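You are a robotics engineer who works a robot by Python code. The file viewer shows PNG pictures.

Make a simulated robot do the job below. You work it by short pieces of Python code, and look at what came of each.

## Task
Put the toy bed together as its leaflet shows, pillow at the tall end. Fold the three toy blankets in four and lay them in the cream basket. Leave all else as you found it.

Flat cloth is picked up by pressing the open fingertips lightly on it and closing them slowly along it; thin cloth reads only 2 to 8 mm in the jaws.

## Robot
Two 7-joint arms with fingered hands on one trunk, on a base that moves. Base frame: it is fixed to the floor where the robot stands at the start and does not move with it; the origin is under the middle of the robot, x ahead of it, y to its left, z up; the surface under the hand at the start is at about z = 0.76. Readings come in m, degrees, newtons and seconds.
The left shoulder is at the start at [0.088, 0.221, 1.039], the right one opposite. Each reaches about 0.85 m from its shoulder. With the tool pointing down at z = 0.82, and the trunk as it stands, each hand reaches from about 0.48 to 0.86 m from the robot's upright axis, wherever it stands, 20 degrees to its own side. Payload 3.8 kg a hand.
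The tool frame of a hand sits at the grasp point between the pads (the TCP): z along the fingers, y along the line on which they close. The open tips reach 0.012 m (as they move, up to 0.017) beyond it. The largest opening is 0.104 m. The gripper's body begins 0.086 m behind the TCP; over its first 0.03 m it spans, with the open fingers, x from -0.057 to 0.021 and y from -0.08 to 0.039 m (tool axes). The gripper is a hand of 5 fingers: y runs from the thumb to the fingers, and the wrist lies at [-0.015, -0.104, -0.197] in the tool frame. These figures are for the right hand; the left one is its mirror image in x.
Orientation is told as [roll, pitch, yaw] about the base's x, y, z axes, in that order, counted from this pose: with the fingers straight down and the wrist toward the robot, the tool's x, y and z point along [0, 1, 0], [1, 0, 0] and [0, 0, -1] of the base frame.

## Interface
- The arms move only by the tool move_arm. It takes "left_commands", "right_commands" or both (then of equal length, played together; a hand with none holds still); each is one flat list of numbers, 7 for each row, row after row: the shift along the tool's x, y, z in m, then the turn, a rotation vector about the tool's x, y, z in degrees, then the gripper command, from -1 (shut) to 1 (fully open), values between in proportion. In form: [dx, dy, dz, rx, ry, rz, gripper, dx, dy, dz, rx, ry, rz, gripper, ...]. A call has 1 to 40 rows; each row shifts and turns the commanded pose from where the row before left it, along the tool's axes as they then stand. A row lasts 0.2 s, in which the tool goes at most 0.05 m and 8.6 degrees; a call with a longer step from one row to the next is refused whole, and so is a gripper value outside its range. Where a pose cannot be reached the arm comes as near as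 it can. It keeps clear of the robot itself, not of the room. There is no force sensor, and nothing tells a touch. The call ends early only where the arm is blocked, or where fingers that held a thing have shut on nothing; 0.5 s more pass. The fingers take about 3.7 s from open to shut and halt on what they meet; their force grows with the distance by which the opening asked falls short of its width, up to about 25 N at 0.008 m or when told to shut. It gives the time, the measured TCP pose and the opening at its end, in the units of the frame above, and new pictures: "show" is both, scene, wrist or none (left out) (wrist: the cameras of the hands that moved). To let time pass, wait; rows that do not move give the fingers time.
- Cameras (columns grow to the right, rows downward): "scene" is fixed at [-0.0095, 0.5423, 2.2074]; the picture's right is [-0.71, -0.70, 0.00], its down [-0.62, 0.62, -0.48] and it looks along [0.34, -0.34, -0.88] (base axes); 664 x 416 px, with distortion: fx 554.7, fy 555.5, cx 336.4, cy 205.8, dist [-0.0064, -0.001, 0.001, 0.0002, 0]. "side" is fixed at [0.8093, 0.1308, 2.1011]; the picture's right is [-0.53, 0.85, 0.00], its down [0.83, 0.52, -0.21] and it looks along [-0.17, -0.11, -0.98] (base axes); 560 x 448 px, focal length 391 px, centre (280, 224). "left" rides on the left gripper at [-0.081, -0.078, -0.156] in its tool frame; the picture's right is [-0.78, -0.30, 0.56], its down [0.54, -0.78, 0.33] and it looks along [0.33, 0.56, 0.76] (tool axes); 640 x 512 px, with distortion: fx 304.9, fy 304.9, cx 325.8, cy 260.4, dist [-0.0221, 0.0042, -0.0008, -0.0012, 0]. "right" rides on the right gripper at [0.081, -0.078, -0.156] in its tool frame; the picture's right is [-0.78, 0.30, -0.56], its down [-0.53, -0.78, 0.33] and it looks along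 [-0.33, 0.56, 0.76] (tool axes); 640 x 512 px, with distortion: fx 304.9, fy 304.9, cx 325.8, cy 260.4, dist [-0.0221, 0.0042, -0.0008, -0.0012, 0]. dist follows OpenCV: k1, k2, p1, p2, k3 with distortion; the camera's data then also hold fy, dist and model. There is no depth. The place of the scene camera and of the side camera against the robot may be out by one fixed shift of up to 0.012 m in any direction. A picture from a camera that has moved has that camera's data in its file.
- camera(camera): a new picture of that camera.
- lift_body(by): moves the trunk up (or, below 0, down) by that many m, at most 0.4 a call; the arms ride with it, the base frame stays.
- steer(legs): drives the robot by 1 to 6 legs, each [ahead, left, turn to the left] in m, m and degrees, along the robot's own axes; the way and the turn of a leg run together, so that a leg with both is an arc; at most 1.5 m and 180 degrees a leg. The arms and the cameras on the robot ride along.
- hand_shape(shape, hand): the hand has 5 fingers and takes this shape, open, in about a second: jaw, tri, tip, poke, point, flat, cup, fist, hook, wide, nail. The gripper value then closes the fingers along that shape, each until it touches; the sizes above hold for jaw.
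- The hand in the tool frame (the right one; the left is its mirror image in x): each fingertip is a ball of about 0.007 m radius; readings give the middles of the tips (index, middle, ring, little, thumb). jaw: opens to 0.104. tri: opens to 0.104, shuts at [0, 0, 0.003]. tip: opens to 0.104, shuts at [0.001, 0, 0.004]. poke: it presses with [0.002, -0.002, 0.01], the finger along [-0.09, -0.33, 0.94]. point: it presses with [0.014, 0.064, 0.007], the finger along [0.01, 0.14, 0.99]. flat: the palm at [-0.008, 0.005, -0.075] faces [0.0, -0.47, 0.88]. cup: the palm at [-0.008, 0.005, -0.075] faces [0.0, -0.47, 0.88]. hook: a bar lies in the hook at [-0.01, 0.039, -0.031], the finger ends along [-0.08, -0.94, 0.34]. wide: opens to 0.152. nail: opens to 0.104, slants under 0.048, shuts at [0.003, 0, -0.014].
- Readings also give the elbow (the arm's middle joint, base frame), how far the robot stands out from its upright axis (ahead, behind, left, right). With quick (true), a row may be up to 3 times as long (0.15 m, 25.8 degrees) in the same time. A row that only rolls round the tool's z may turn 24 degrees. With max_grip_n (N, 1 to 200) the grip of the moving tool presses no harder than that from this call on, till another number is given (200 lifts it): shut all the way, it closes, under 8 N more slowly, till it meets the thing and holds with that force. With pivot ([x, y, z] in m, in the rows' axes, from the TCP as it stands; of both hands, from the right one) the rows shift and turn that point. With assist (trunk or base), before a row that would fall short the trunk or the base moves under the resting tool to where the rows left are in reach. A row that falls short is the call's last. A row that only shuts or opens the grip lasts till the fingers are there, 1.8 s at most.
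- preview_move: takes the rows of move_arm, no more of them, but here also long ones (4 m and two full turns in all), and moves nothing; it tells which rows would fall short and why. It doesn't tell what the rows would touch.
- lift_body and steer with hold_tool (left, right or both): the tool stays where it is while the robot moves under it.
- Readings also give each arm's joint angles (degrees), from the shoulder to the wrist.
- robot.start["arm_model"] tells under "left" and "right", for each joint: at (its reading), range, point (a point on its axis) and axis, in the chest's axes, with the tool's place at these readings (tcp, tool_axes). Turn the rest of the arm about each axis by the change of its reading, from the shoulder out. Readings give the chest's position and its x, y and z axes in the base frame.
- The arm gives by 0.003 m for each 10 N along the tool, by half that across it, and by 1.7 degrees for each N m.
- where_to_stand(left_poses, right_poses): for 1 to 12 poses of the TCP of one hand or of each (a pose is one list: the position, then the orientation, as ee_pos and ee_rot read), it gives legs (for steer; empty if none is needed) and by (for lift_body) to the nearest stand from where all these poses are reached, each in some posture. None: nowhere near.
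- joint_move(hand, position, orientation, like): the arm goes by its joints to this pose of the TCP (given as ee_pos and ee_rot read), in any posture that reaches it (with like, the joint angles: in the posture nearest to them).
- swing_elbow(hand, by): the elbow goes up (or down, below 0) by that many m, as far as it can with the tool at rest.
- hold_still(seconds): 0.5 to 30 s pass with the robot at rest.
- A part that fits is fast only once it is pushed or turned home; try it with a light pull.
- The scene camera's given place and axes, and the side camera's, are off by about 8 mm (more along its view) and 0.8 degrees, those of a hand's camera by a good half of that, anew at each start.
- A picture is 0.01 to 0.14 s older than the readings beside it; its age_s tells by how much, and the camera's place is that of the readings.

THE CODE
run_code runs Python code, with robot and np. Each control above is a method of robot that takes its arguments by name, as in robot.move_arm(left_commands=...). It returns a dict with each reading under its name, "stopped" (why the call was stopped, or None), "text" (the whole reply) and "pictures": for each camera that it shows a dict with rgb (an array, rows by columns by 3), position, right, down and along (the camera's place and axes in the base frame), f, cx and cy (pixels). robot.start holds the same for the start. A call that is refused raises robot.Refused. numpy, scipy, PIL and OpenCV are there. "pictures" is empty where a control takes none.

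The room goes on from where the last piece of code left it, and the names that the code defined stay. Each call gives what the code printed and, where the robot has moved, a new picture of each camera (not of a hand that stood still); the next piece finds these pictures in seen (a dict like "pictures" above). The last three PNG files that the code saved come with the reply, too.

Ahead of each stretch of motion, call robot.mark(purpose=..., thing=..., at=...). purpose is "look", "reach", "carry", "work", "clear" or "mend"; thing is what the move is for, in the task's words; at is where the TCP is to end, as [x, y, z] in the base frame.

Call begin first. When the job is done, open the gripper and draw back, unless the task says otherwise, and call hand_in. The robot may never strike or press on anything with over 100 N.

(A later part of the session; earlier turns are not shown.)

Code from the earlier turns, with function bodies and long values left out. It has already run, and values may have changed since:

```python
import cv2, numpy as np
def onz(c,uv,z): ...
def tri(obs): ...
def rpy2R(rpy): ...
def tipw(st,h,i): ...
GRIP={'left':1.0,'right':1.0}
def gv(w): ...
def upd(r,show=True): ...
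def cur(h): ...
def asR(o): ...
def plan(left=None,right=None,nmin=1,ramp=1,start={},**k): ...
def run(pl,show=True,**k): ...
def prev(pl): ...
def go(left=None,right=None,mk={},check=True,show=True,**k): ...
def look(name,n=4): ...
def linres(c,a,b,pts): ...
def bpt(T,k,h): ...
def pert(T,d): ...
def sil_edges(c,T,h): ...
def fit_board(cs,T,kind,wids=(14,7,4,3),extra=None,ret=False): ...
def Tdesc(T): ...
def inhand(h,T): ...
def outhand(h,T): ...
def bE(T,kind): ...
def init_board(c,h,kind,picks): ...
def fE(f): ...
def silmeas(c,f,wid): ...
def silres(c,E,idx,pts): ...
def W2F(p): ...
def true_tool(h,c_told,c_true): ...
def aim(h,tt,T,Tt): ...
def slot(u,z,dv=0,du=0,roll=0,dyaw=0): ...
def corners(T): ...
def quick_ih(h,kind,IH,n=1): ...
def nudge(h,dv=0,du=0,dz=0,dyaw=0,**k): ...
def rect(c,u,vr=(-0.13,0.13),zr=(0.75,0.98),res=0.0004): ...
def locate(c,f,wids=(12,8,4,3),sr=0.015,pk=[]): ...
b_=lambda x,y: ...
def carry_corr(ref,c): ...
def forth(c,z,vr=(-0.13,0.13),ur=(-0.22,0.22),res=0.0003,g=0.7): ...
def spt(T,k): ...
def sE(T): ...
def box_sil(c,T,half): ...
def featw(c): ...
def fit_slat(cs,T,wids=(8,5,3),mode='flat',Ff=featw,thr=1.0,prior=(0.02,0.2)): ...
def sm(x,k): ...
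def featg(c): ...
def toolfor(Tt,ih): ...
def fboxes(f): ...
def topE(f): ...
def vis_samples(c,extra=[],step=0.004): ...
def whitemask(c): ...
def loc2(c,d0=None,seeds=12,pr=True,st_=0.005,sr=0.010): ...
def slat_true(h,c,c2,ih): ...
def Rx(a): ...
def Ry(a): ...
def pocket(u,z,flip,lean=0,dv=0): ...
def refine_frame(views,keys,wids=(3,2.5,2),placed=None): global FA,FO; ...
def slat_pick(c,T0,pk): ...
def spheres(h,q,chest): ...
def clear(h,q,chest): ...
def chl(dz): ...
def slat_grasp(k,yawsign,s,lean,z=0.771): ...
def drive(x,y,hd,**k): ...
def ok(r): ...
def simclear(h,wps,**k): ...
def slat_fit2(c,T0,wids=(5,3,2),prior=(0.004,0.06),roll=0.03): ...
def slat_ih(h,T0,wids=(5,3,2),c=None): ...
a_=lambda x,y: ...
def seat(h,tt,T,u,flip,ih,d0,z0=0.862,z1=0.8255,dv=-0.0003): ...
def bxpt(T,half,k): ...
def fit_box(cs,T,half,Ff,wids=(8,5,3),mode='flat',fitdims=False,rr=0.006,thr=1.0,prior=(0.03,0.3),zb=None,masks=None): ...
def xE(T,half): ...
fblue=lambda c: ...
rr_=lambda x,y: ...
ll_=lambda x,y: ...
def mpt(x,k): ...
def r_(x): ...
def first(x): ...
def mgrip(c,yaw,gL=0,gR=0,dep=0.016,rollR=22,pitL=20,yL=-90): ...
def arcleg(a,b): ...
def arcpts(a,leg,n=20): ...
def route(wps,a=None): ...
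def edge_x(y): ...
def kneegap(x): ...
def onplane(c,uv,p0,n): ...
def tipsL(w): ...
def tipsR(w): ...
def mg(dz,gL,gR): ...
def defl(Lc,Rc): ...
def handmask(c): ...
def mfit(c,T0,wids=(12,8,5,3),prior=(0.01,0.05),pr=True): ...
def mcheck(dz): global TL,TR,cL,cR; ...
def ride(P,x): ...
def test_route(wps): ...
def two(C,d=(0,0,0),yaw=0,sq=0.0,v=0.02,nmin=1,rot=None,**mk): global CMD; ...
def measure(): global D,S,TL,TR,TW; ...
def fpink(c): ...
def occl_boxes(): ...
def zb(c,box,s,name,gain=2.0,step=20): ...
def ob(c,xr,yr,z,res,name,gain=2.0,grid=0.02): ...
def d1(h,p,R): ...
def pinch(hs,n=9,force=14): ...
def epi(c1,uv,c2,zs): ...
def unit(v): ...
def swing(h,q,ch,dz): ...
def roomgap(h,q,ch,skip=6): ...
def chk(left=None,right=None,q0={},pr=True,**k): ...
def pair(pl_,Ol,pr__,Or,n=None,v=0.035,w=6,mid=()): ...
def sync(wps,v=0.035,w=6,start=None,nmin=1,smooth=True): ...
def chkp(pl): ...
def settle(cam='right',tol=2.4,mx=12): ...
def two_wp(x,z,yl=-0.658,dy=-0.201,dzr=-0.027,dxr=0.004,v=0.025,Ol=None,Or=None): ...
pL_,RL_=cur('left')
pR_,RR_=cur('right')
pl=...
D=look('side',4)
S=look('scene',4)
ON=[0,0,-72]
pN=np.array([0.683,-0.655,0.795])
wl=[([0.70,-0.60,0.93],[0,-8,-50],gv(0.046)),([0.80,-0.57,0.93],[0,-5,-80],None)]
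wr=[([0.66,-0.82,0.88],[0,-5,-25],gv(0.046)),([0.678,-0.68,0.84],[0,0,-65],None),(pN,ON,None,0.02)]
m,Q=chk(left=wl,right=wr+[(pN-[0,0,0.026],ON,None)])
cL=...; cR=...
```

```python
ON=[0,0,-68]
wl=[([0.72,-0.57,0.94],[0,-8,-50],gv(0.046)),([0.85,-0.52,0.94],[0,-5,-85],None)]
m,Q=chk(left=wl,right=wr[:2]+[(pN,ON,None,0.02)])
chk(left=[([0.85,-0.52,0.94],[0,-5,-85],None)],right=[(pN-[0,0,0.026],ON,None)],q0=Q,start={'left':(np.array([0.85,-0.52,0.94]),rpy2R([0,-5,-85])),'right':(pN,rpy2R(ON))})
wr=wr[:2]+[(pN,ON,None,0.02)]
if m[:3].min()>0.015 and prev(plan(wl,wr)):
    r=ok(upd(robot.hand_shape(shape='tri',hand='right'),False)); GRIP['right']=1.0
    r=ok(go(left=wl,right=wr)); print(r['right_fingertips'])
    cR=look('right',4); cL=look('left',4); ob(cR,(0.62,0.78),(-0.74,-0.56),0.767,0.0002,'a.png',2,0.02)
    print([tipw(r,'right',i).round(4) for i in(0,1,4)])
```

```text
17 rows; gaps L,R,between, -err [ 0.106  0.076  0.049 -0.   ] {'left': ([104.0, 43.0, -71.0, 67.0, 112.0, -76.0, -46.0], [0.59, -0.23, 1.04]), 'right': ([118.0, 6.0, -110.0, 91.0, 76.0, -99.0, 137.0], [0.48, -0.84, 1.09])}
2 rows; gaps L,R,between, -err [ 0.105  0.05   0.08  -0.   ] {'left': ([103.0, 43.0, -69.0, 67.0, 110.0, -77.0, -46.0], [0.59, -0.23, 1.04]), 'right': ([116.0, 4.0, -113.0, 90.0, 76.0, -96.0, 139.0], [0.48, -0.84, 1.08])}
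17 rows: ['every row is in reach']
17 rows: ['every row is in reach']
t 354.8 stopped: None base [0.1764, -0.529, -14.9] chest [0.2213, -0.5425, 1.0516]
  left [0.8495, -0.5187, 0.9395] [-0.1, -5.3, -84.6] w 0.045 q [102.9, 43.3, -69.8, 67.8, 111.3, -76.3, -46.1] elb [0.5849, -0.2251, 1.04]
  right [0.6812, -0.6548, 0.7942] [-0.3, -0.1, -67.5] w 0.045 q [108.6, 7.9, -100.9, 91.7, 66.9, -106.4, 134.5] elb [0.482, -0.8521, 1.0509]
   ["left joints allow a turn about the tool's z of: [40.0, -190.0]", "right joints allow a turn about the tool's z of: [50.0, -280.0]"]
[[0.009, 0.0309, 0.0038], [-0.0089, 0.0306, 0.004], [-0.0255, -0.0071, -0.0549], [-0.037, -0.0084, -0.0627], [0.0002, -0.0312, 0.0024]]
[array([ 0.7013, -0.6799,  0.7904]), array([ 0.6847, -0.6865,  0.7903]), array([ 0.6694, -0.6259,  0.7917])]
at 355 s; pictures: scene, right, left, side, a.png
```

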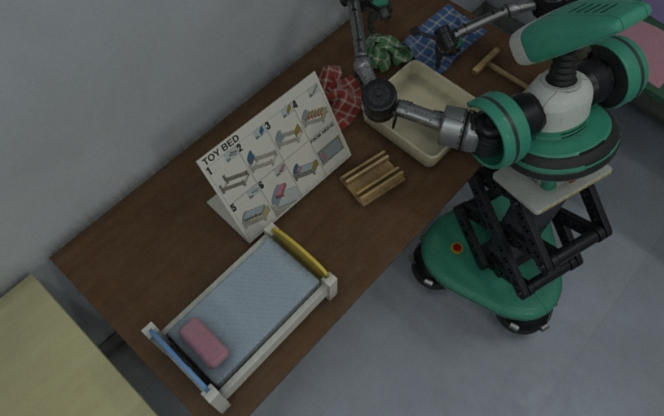

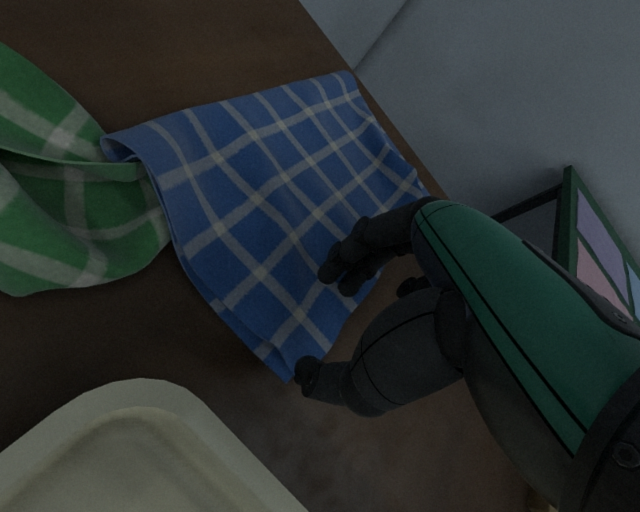

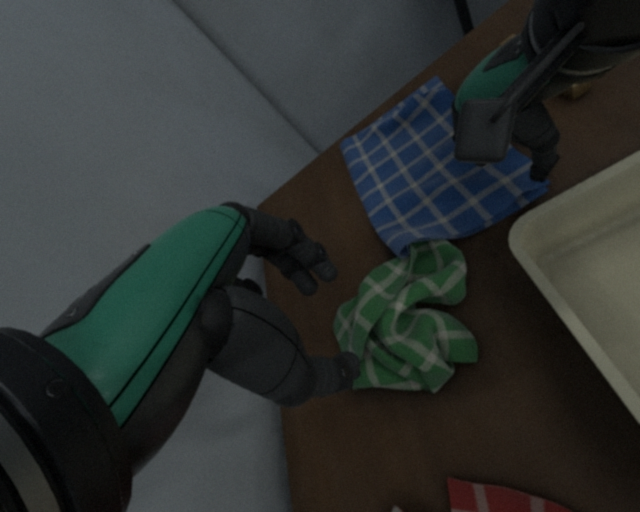

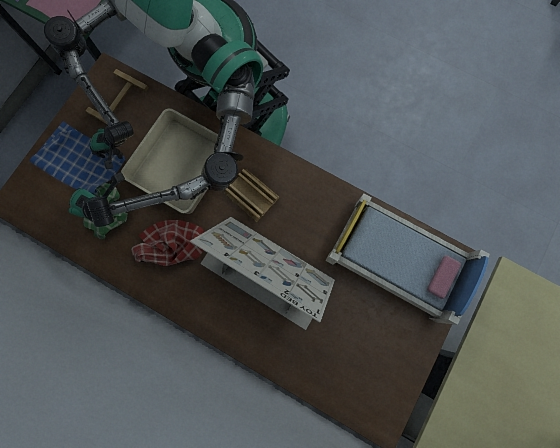

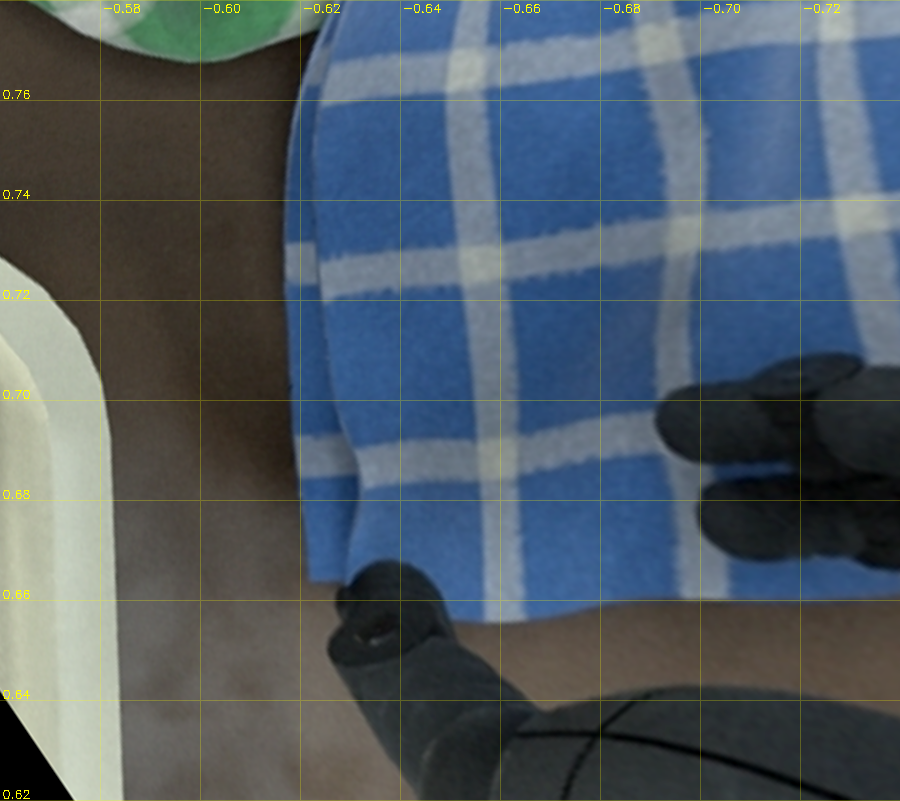

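```python
RN=rpy2R(ON); pN=np.array([0.6885,-0.6405,0.768])
r=ok(go(right=[(pN+[0,0,0.014],RN,None,0.012),(pN,RN,None,0.006)],blend=0.005,check=False,show=False)); d1('right',pN,RN)
c0_=look('right',3)
def sweep(hs,frac=0.5,n=10,force=12,start=None):
    """close the pinch while the hand moves toward the fingers, so that they stay where they are"""
    hs=[hs] if isinstance(hs,str) else hs; cmd={}
    for h in hs:
        w=(GRIP[h]+1)/2*0.104; gs=np.linspace(GRIP[h],-1,n+1)[1:]
        cmd[h+'_commands']=sum([[0,float(w*frac/n),0,0,0,0,float(g)] for g in gs],[])+[0,0,0,0,0,0,-1]
    r=robot.move_arm(**cmd,max_grip_n=force)
    for h in hs: GRIP[h]=-1
    return upd(r,False)
r=sweep('right',0.42); print(r['stopped']); pN2=pN+RN[:,1]*0.046*0.42; d1('right',pN2,RN); print(r['right_fingertips'])
cR=look('right',4); cL=look('left',4)
zb(c0_,(220,220,420,420),4.5,'a.png'); zb(cR,(220,220,420,420),4.5,'b.png'); zb(cL,(440,120,600,260),6,'c.png')
```

```text
right dp [ 1.2 -0.4  1.9] dR [ 0.1 -0.2 -0.1] w 0.045 tips [[9.0, 30.9, 3.8], [0.2, -31.2, 2.4]]
None
right dp [ 1.5 -0.2  2.8] dR [ 0.3 -0.2 -0.1] w 0.0 tips [[9.9, 2.4, 3.8], [0.1, -13.8, 4.4]]
[[0.0099, 0.0024, 0.0038], [-0.01, 0.0025, 0.0038], [-0.0255, -0.0071, -0.0549], [-0.0363, -0.0074, -0.0618], [0.0001, -0.0138, 0.0044]]
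at 360 s; pictures: scene, right, side, a.png, b.png, c.png
```

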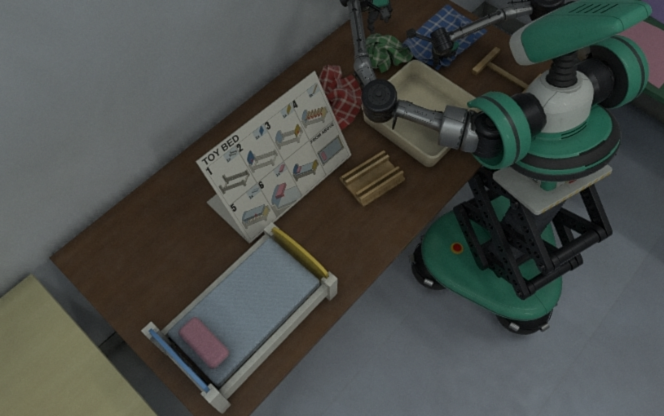

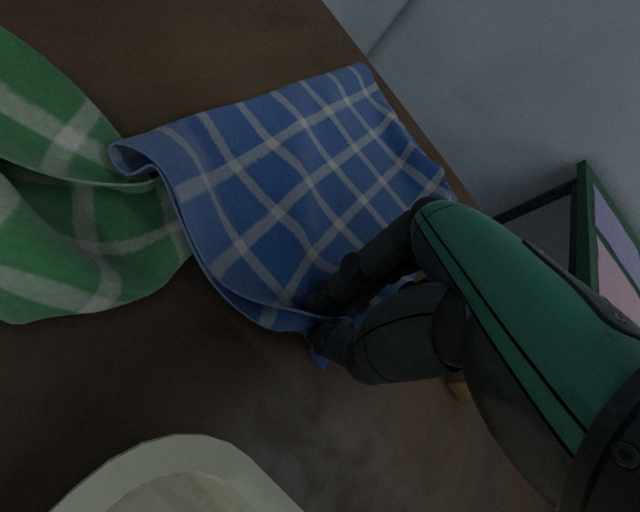

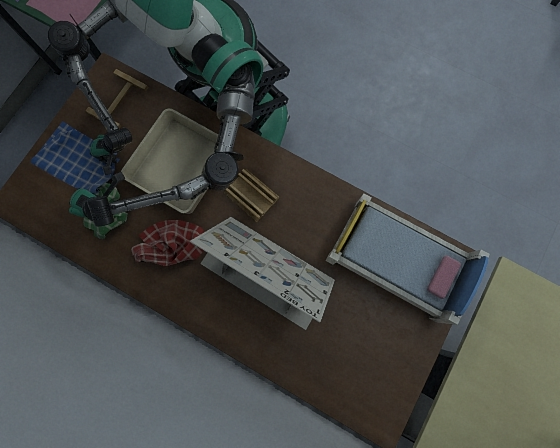

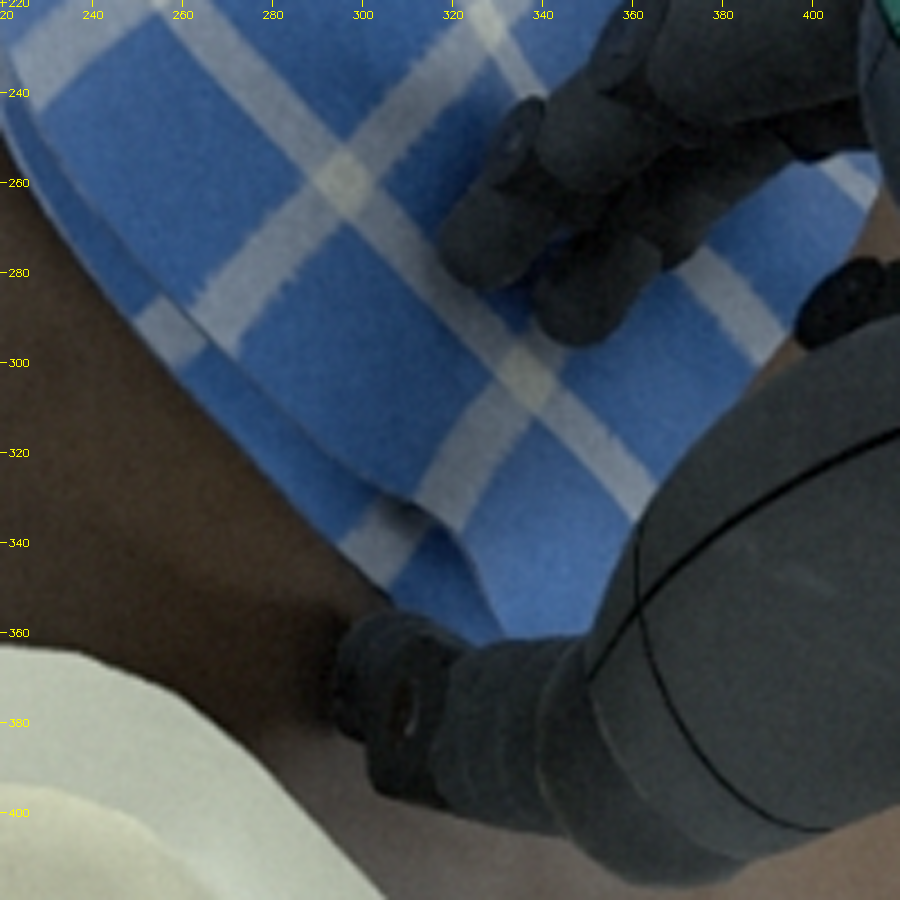

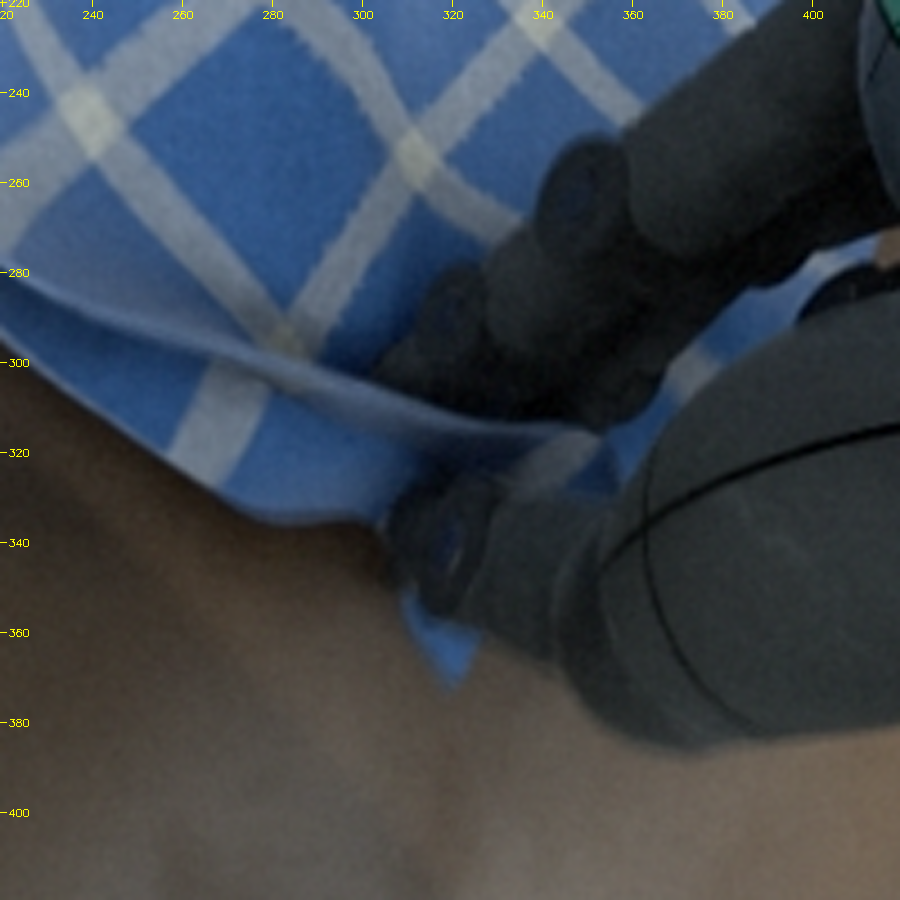

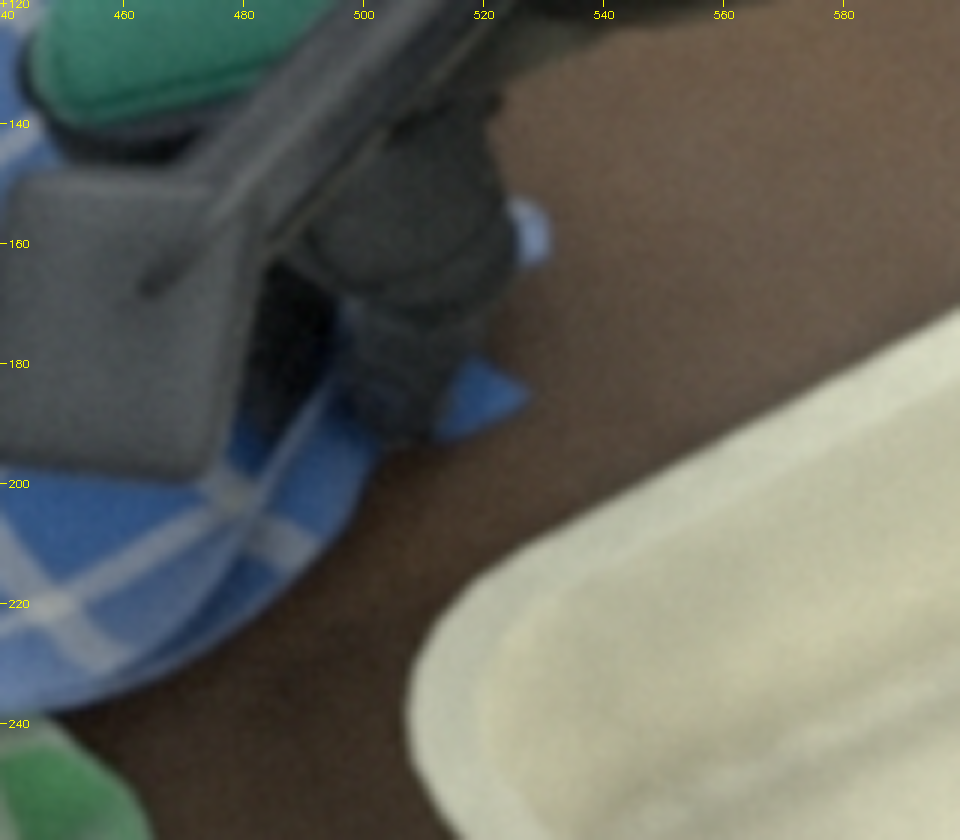

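```python
robot.mark(purpose='work',thing='blue blanket',at=[0.62,-0.665,0.79])
wr=[(pN2+[-0.005,0,0.018],RN,None,0.007),([0.625,-0.668,0.79],[0,0,-48],None,0.014)]
m,Q=chk(right=wr,start={'right':(pN2,RN)})
r=go(right=wr,start={'right':(pN2,RN)},blend=0.008); print(r['right_fingertips'])
settle(); cR=look('right',4); cL=look('left',4); D=look('side',4)
ob(D,(0.55,0.95),(-0.97,-0.55),0.765,0.0004,'a.png',1.6,0.05); zb(cR,(120,120,420,420),3,'b.png'); zb(cL,(360,60,640,300),3.6,'c.png')
```

```text
9 rows; gaps L,R,between, -err [ 0.105  0.049  0.075 -0.   ] {'right': ([120.0, 17.0, -112.0, 115.0, 67.0, -93.0, 132.0], [0.46, -0.9, 1.1])}
9 rows: ['every row is in reach']
t 362.1 stopped: None base [0.1764, -0.529, -14.9] chest [0.2213, -0.5425, 1.0521]
  left [0.8497, -0.5187, 0.9391] [-0.1, -5.2, -84.5] w 0.045 q [102.8, 43.3, -69.8, 67.9, 111.2, -76.2, -46.0] elb [0.5849, -0.2239, 1.04]
  right [0.6251, -0.6678, 0.7901] [0.2, 0.2, -48.5] w 0.0 q [111.4, 19.8, -104.0, 114.9, 61.1, -100.0, 128.9] elb [0.4571, -0.9091, 1.0629]
   ["right joints allow a turn about the tool's z of: [50.0, -280.0]"]
[[0.0103, 0.0041, 0.0047], [-0.0103, 0.0024, 0.0043], [-0.0252, -0.0036, -0.0663], [-0.0369, -0.0051, -0.0713], [-0.0001, -0.0116, 0.0045]]
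settle 0 0
at 362 s; pictures: scene, right, side, a.png, b.png, c.png
```

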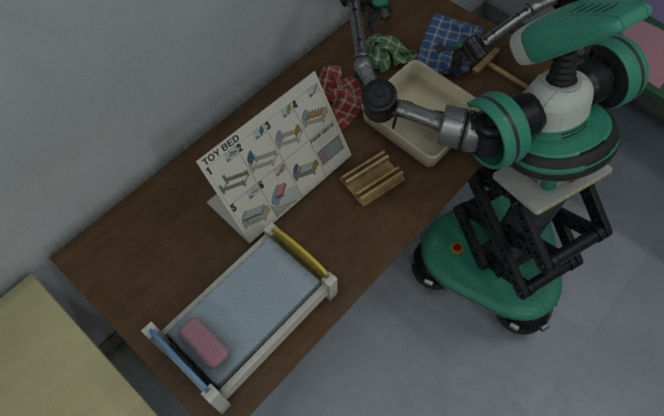

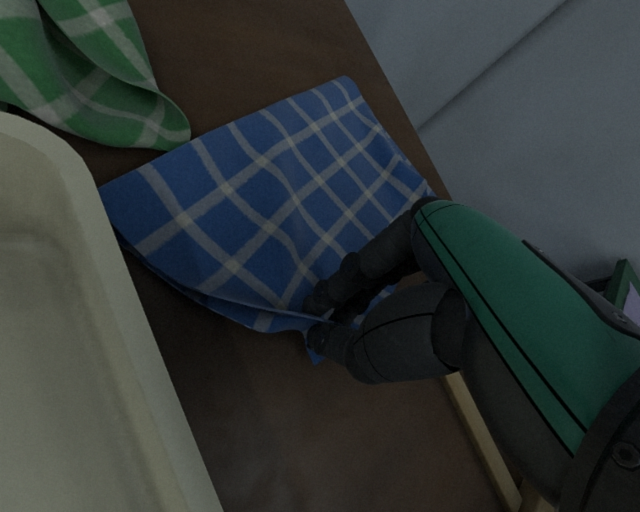

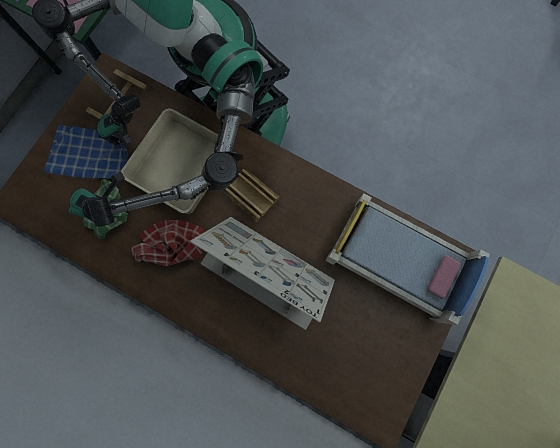

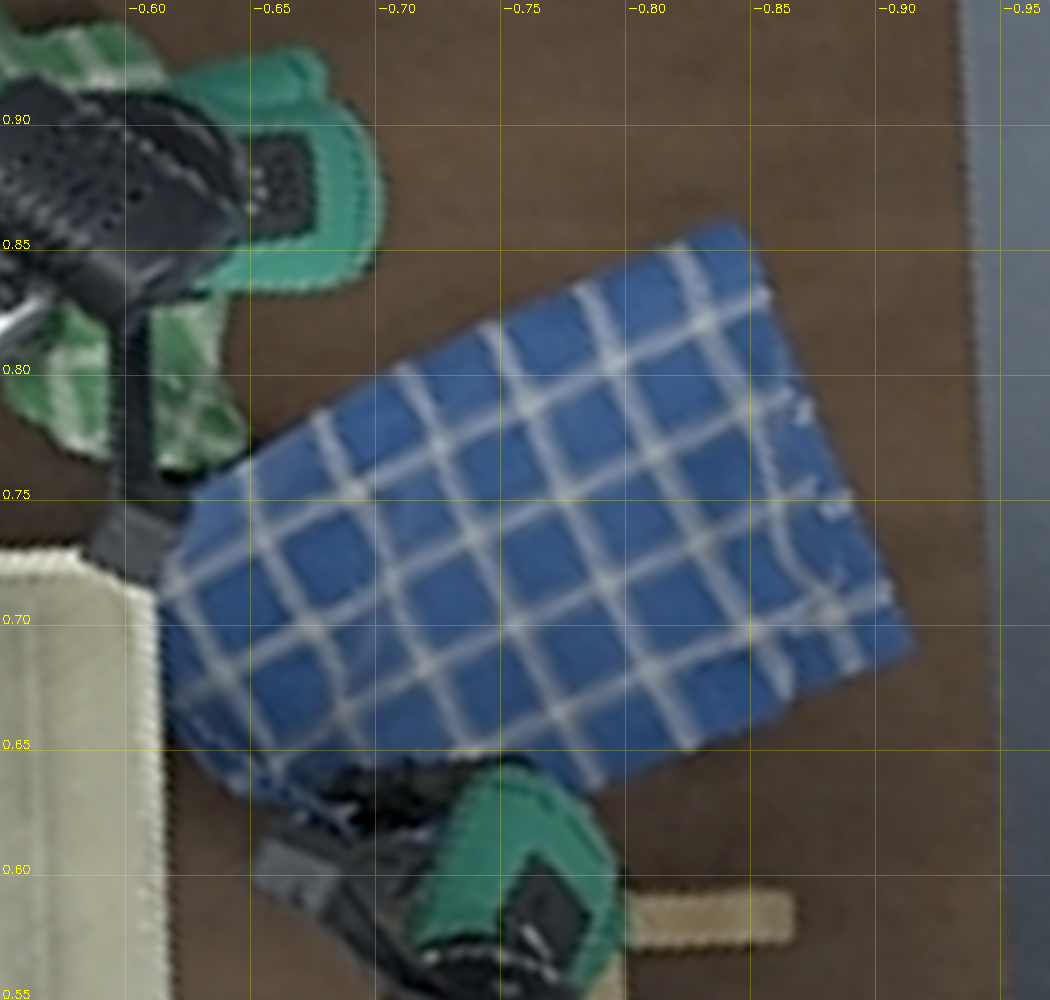

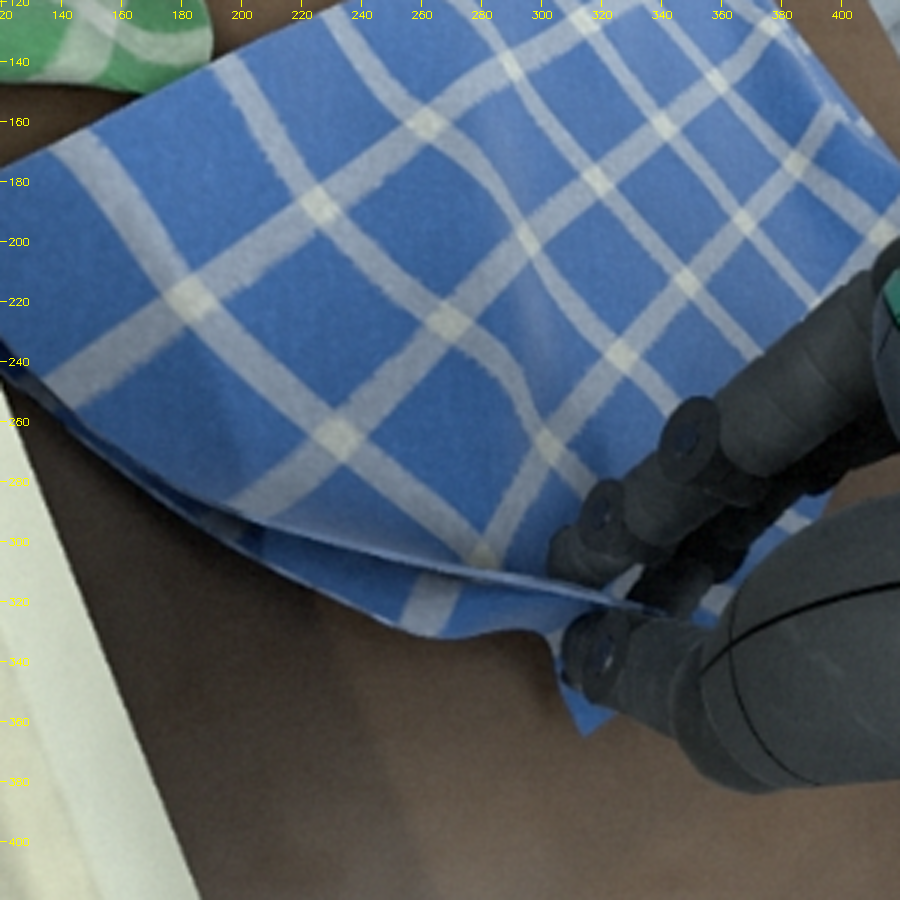

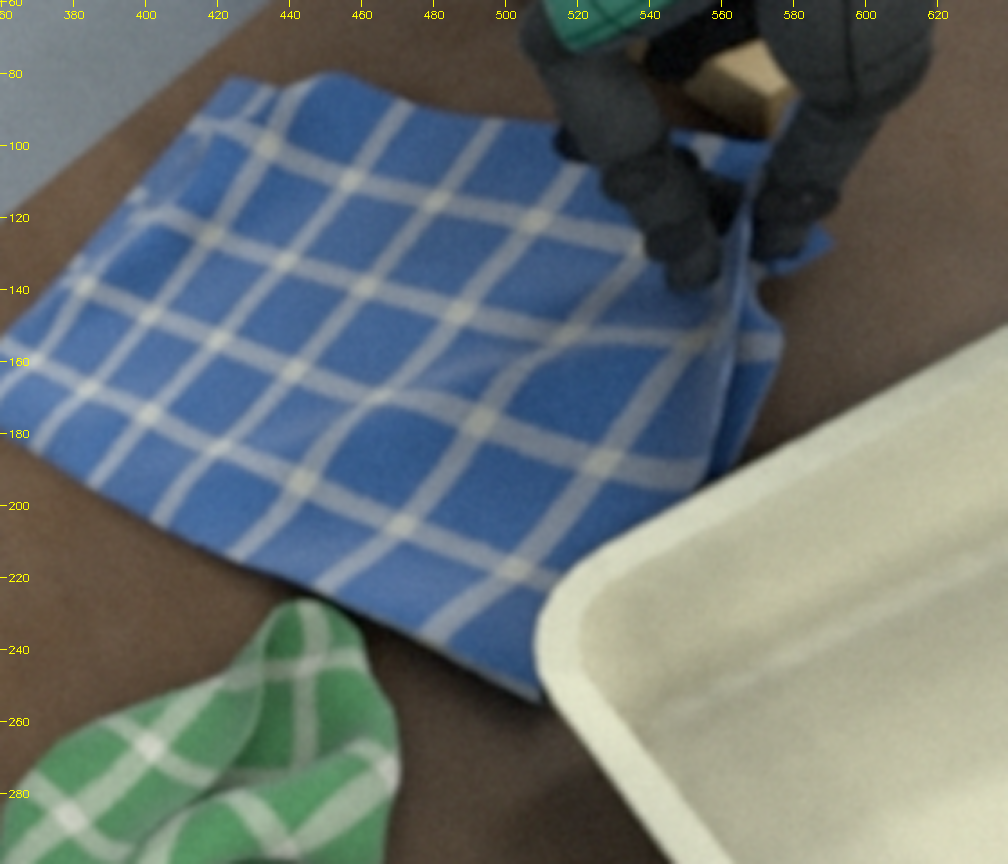

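```python
pR_,RR_=cur('right')
wr=[([0.618,-0.718,0.786],[0,0,-48],None,0.01)]
wl=[([0.765,-0.63,0.87],[0,0,-92],None,0.025)]
m,Q=chk(left=wl,right=wr)
if m[:3].min()>0.012:
    r=go(left=wl,right=wr); print(r['right_fingertips'])
    settle(); cR=look('right',4); cL=look('left',4); D=look('side',4)
    ob(cR,(0.58,0.86),(-0.82,-0.54),0.767,0.0003,'a.png',2,0.02); ob(cL,(0.58,0.86),(-0.82,-0.54),0.767,0.0003,'b.png',2,0.02)
```

```text
8 rows; gaps L,R,between, -err [ 0.099  0.076  0.068 -0.   ] {'left': ([96.0, 36.0, -72.0, 83.0, 101.0, -70.0, -34.0], [0.6, -0.26, 1.01]), 'right': ([117.0, 28.0, -111.0, 121.0, 61.0, -94.0, 127.0], [0.43, -0.94, 1.09])}
8 rows: ['every row is in reach']
t 364.2 stopped: None base [0.1764, -0.529, -14.9] chest [0.2218, -0.5427, 1.0509]
  left [0.7643, -0.6301, 0.8695] [0.0, -0.1, -92.4] w 0.045 q [99.4, 36.4, -76.5, 82.9, 103.9, -67.6, -34.6] elb [0.5971, -0.2579, 1.019]
  right [0.6186, -0.7185, 0.7863] [0.2, -0.2, -48.0] w 0.0 q [112.3, 29.8, -106.0, 120.9, 57.7, -97.6, 125.4] elb [0.4279, -0.951, 1.0627]
   ["left joints allow a turn about the tool's z of: [70.0, -200.0]", "right joints allow a turn about the tool's z of: [60.0, -270.0]"]
[[0.01, 0.0024, 0.0039], [-0.0103, 0.0024, 0.0043], [-0.0252, -0.0036, -0.0663], [-0.0369, -0.0051, -0.0713], [-0.0006, -0.0097, 0.0035]]
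settle 0 0
at 364 s; pictures: scene, right, left, side, a.png, b.png
```

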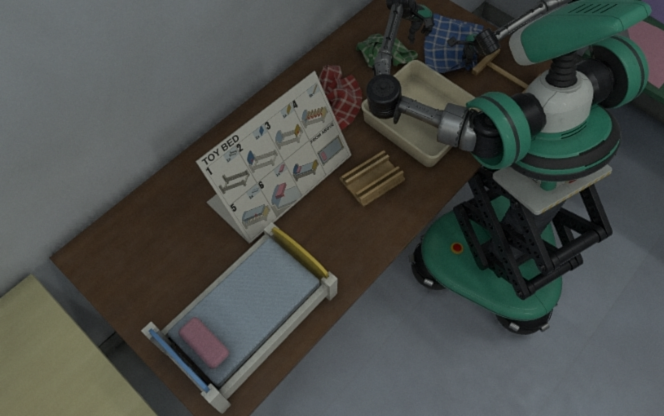

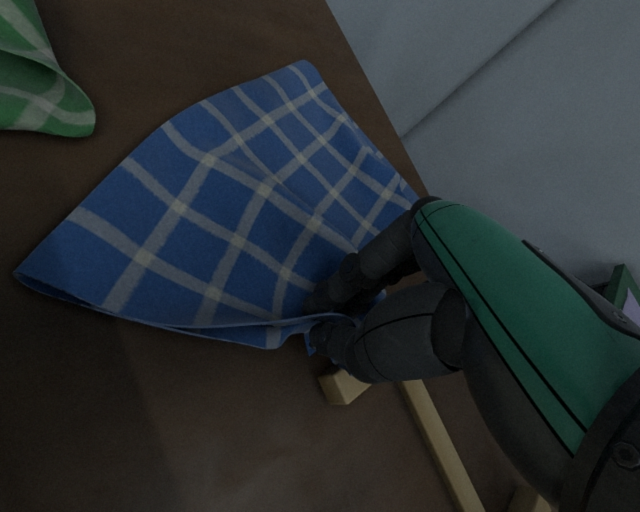

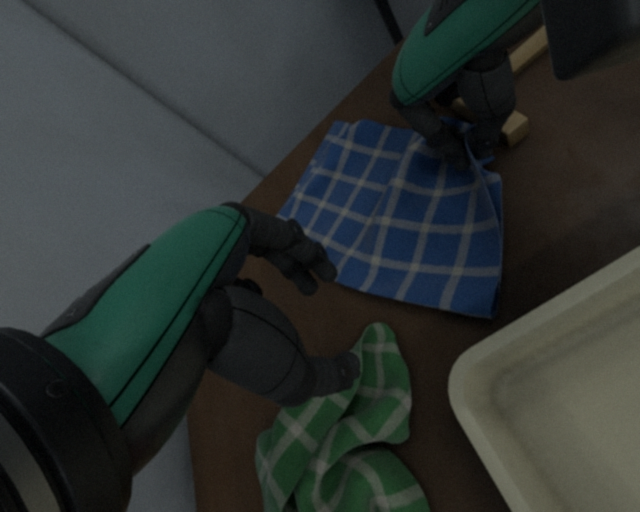

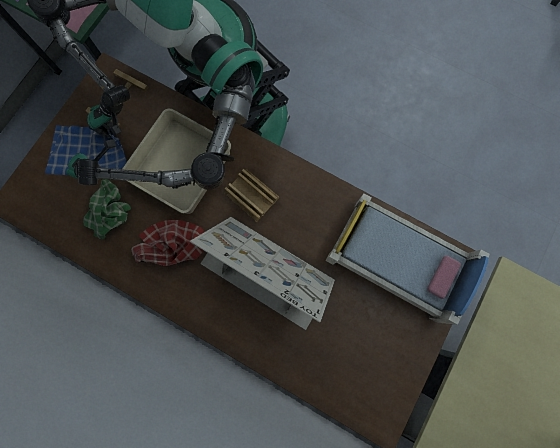

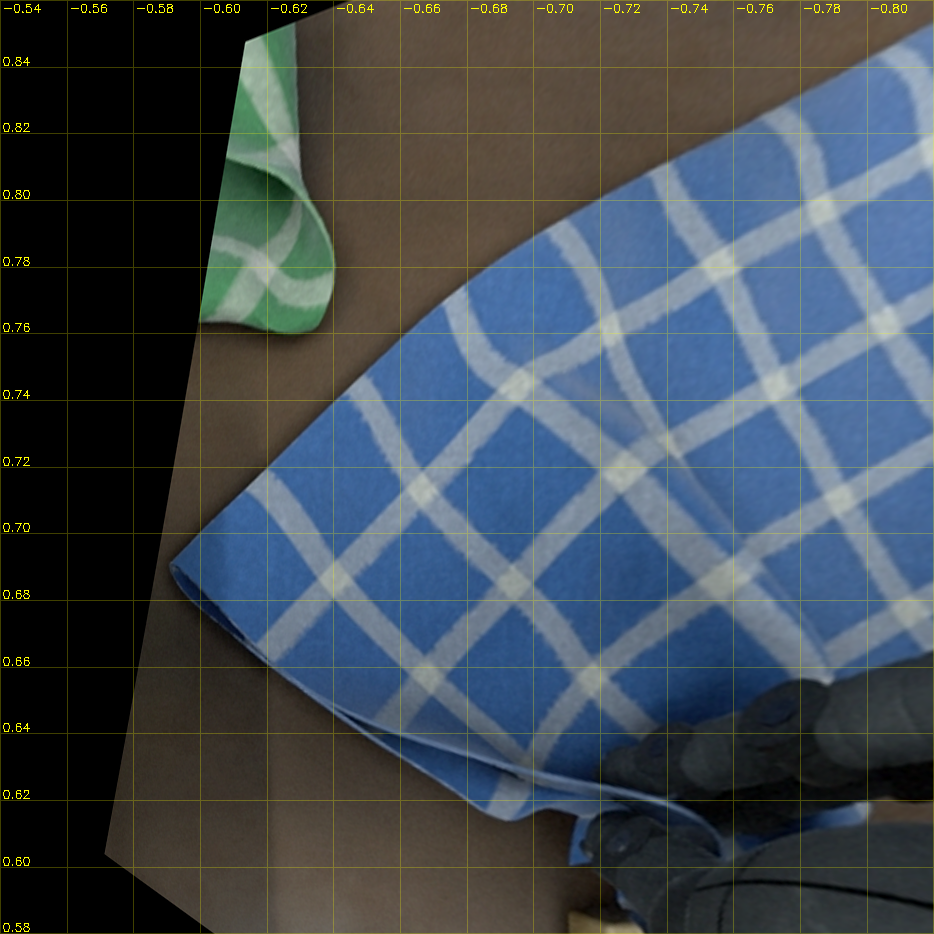

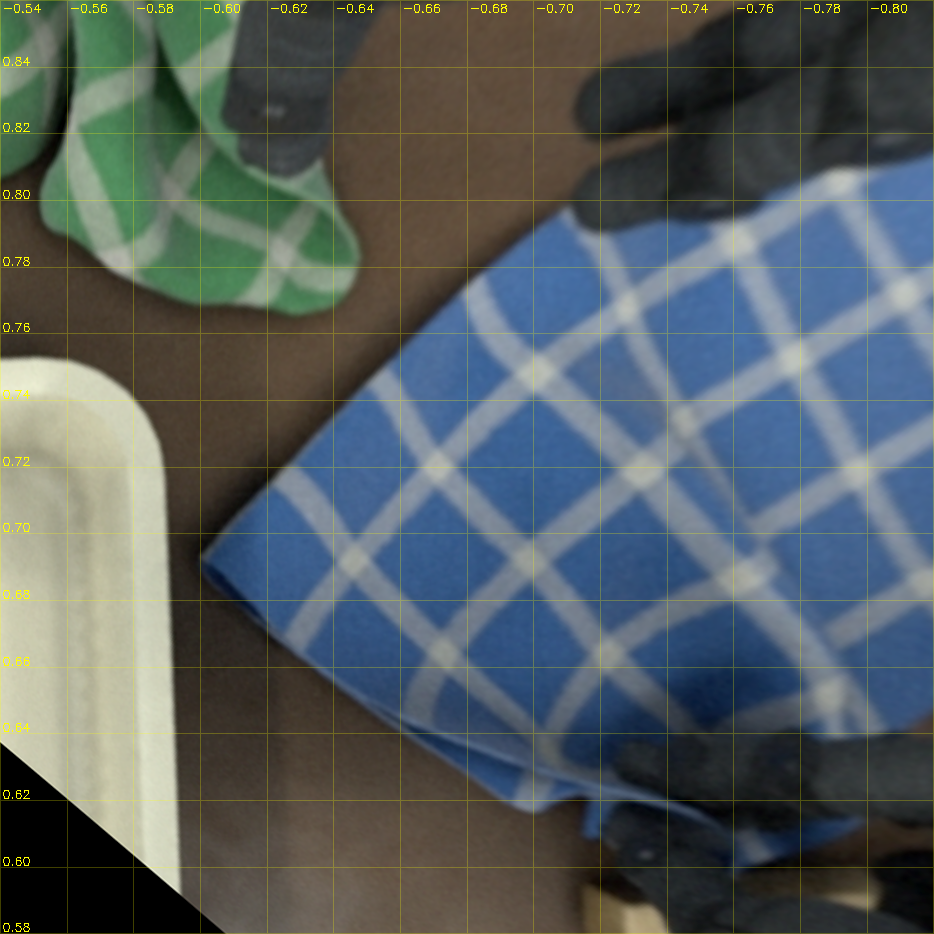

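```python
OM=[-3,0,-99]; RM=rpy2R(OM); pM=np.array([0.693,-0.640,0.771])
pR_,RR_=cur('right'); ORt=[18,0,-30]
wl=[(pM+[0.004,0,0.03],OM,gv(0.042),0.02),(pM,OM,None,0.008)]; wr=[(pR_+[-0.004,-0.002,0.002],ORt,None),(pR_+[-0.004,-0.002,0.002],ORt,None)]
pl=sync([(pM+[0.004,0,0.035],OM,pR_+[-0.004,-0.002,0.002],ORt,0.02),(pM,OM,None,None,0.008)]); pl['left']=[(p,R,gv(0.042)) for p,R,g in pl['left']]
m=chkp(pl)
robot.mark(purpose='reach',thing='blue blanket',at=[float(x) for x in pM])
if m[:3].min()>0.008 and prev(pl):
    r=ok(run(pl)); d1('left',pM,RM)
    cR=look('right',4); cL=look('left',4); zb(cL,(220,200,480,460),3.6,'a.png'); zb(cR,(0,120,360,420),2.8,'b.png')
```

```text
11 rows; gaps L,R,between, -err [ 0.051  0.086  0.052 -0.   ] {'left': ([86.0, 38.0, -76.0, 93.0, 98.0, -62.0, -36.0], [0.58, -0.25, 0.96]), 'right': ([98.0, 53.0, -97.0, 135.0, 37.0, -76.0, 111.0], [0.34, -1.02, 1.01])}
hand distance [0.113  0.1896 0.1137]
11 rows: ['every row is in reach']
t 366.8 stopped: None base [0.1764, -0.529, -14.9] chest [0.2212, -0.5428, 1.0508]
  left [0.6931, -0.64, 0.7747] [-2.9, -0.3, -98.7] w 0.0418 q [89.7, 38.8, -80.5, 93.3, 100.8, -59.8, -35.7] elb [0.586, -0.245, 0.9772]
  right [0.6145, -0.7197, 0.7882] [17.6, 0.1, -29.7] w 0.0 q [111.5, 50.6, -109.4, 134.6, 40.3, -71.7, 116.8] elb [0.348, -1.02, 1.051]
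   ["left joints allow a turn about the tool's z of: [130.0, -200.0]", "right joints allow a turn about the tool's z of: [80.0, -70.0]"]
left dp [0.1 0.  3.7] dR [-0.3 -0.1  0.3] w 0.0418 tips [[-9.3, 27.7, 3.6], [-0.3, -29.6, 2.9]]
at 367 s; pictures: scene, right, left, side, a.png, b.png
```

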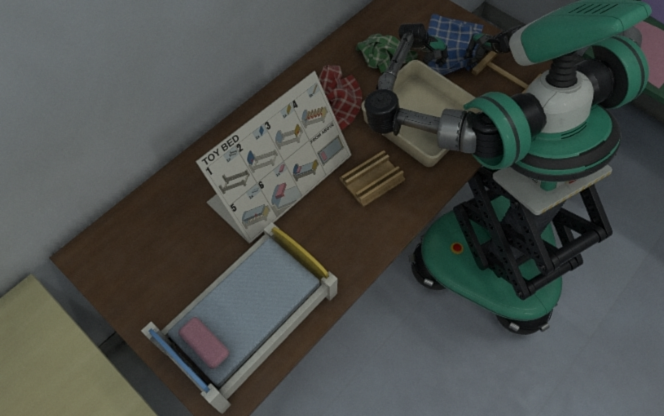

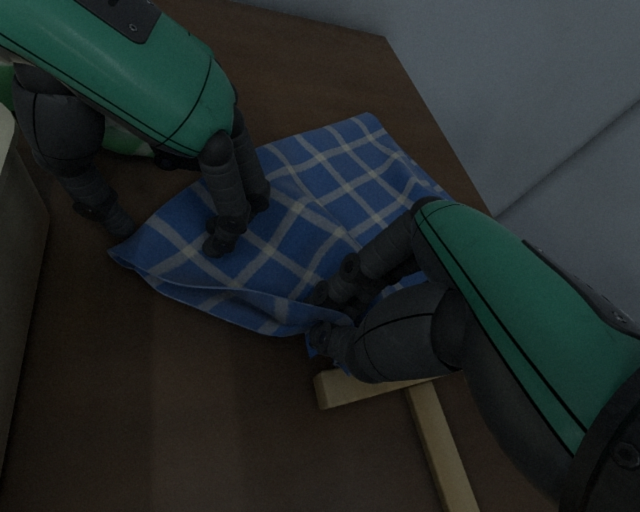

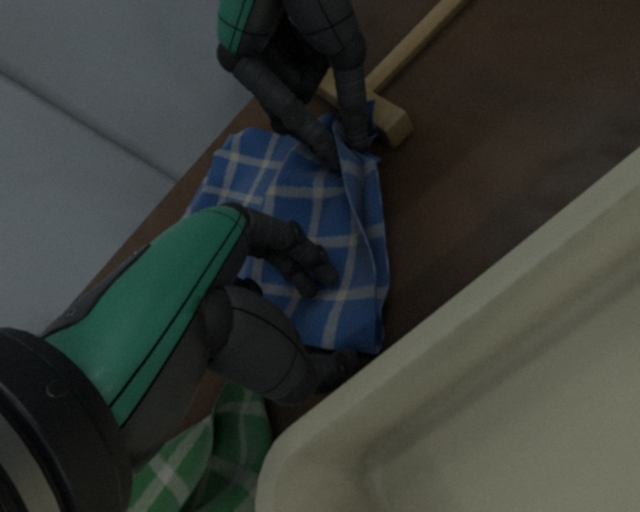

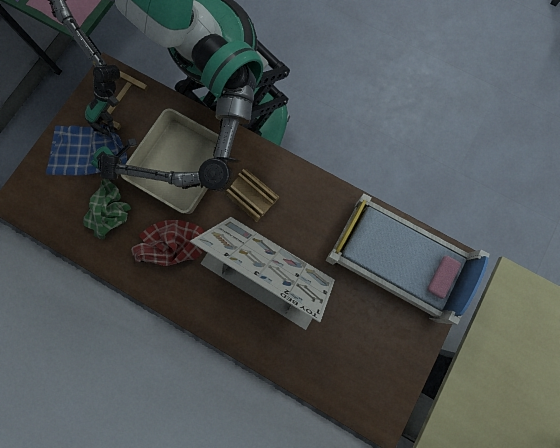

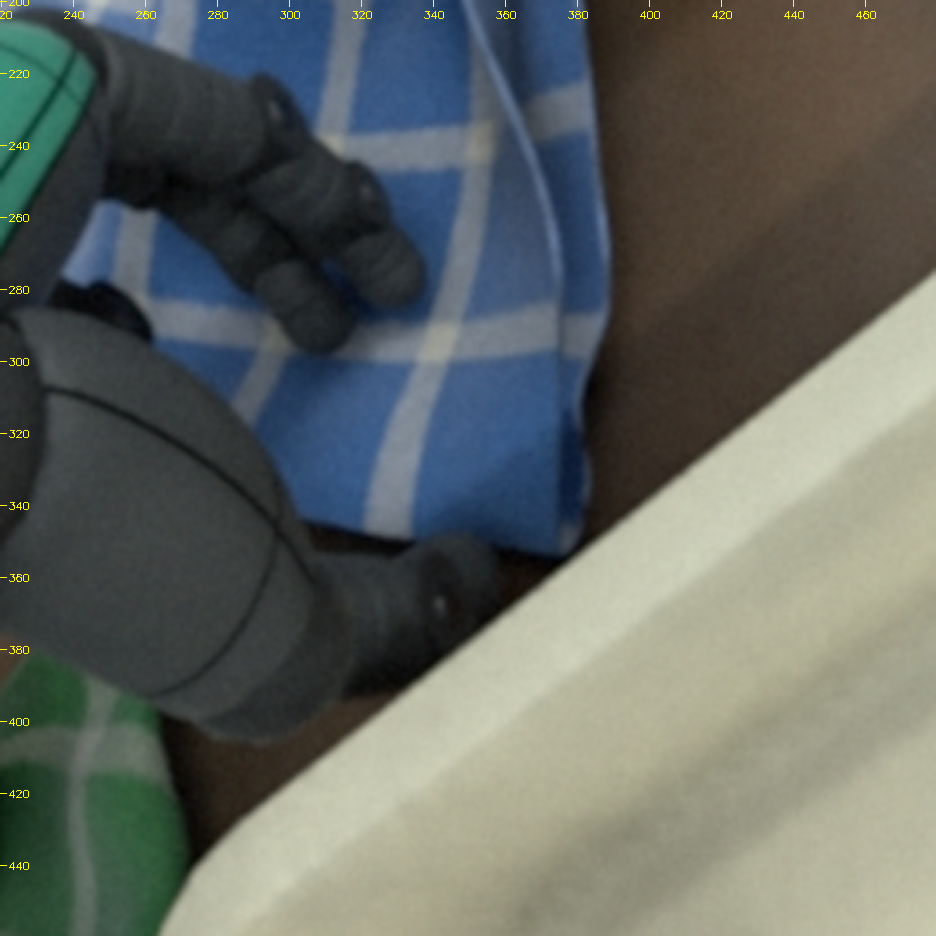

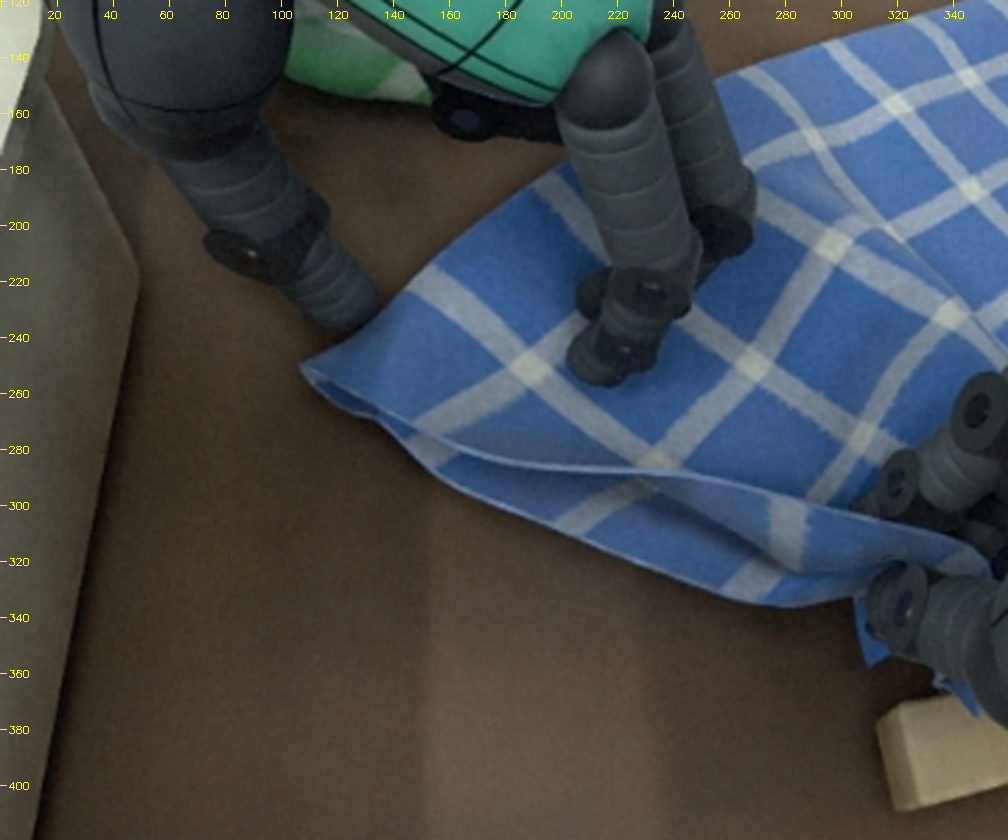

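```python
r=robot.move_arm(left_commands=sum([[0,0.0008,-0.0015 if i==0 else 0,0,0,0,float(g)] for i,g in enumerate(np.linspace(GRIP['left'],-1,10)[1:])],[])+[0,0,0,0,0,0,-1],max_grip_n=12); GRIP['left']=-1; upd(r,False); print(r['stopped'],r['left_fingertips'])
pM2=pM+RM@[0,0.0072,-0.0015]
robot.mark(purpose='work',thing='blue blanket',at=[0.70,-0.635,0.84])
pR_,RR_=cur('right')
pl=sync([(pM2+[0.002,0.002,0.02],OM,pR_+[0,0,0.005],ORt,0.008),([0.705,-0.64,0.84],[-3,0,-92],[0.625,-0.725,0.84],[14,0,-20],0.015)],start={'left':(pM2,RM)})
m=chkp(pl); r=run(pl); print(r['left_fingertips'],r['right_fingertips'])
settle(); cR=look('right',4); cL=look('left',4); zb(cL,(180,80,520,460),2.6,'a.png'); zb(cR,(0,100,420,440),2.4,'b.png')
```

```text
None [[-0.0077, 0.011, 0.003], [0.009, 0.0082, 0.002], [0.025, -0.0051, -0.065], [0.0367, -0.0055, -0.0704], [-0.0004, -0.0049, 0.0]]
7 rows; gaps L,R,between, -err [ 0.053  0.09   0.045 -0.   ] {'left': ([93.0, 39.0, -75.0, 95.0, 99.0, -65.0, -25.0], [0.59, -0.24, 0.99]), 'right': ([107.0, 54.0, -94.0, 133.0, 52.0, -73.0, 95.0], [0.33, -1.03, 1.04])}
hand distance [0.1068 0.1167 0.1167]
t 371.2 stopped: None base [0.1764, -0.529, -14.9] chest [0.2212, -0.5424, 1.0521]
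  left [0.7043, -0.6403, 0.8408] [-3.1, 0.1, -91.8] w 0.0083 q [96.2, 39.8, -78.7, 95.2, 100.8, -63.0, -24.9] elb [0.5899, -0.2419, 1.008]
  right [0.6253, -0.7248, 0.8409] [14.1, 0.0, -20.1] w 0.0 q [119.0, 52.9, -105.8, 132.7, 53.8, -67.7, 99.4] elb [0.3351, -1.025, 1.0802]
   ["left joints allow a turn about the tool's z of: [130.0, -200.0]", "right joints allow a turn about the tool's z of: [130.0, -50.0]"]
[[-0.009, 0.011, 0.0035], [0.009, 0.0082, 0.002], [0.025, -0.0051, -0.065], [0.0367, -0.0055, -0.0704], [-0.0012, -0.005, 0.0002]] [[0.0102, 0.004, 0.0047], [-0.0103, 0.0024, 0.0043], [-0.0252, -0.0036, -0.0663], [-0.0369, -0.0051, -0.0713], [-0.0007, -0.0086, 0.0034]]
settle 1 0
at 371 s; pictures: scene, right, left, side, a.png, b.png
```

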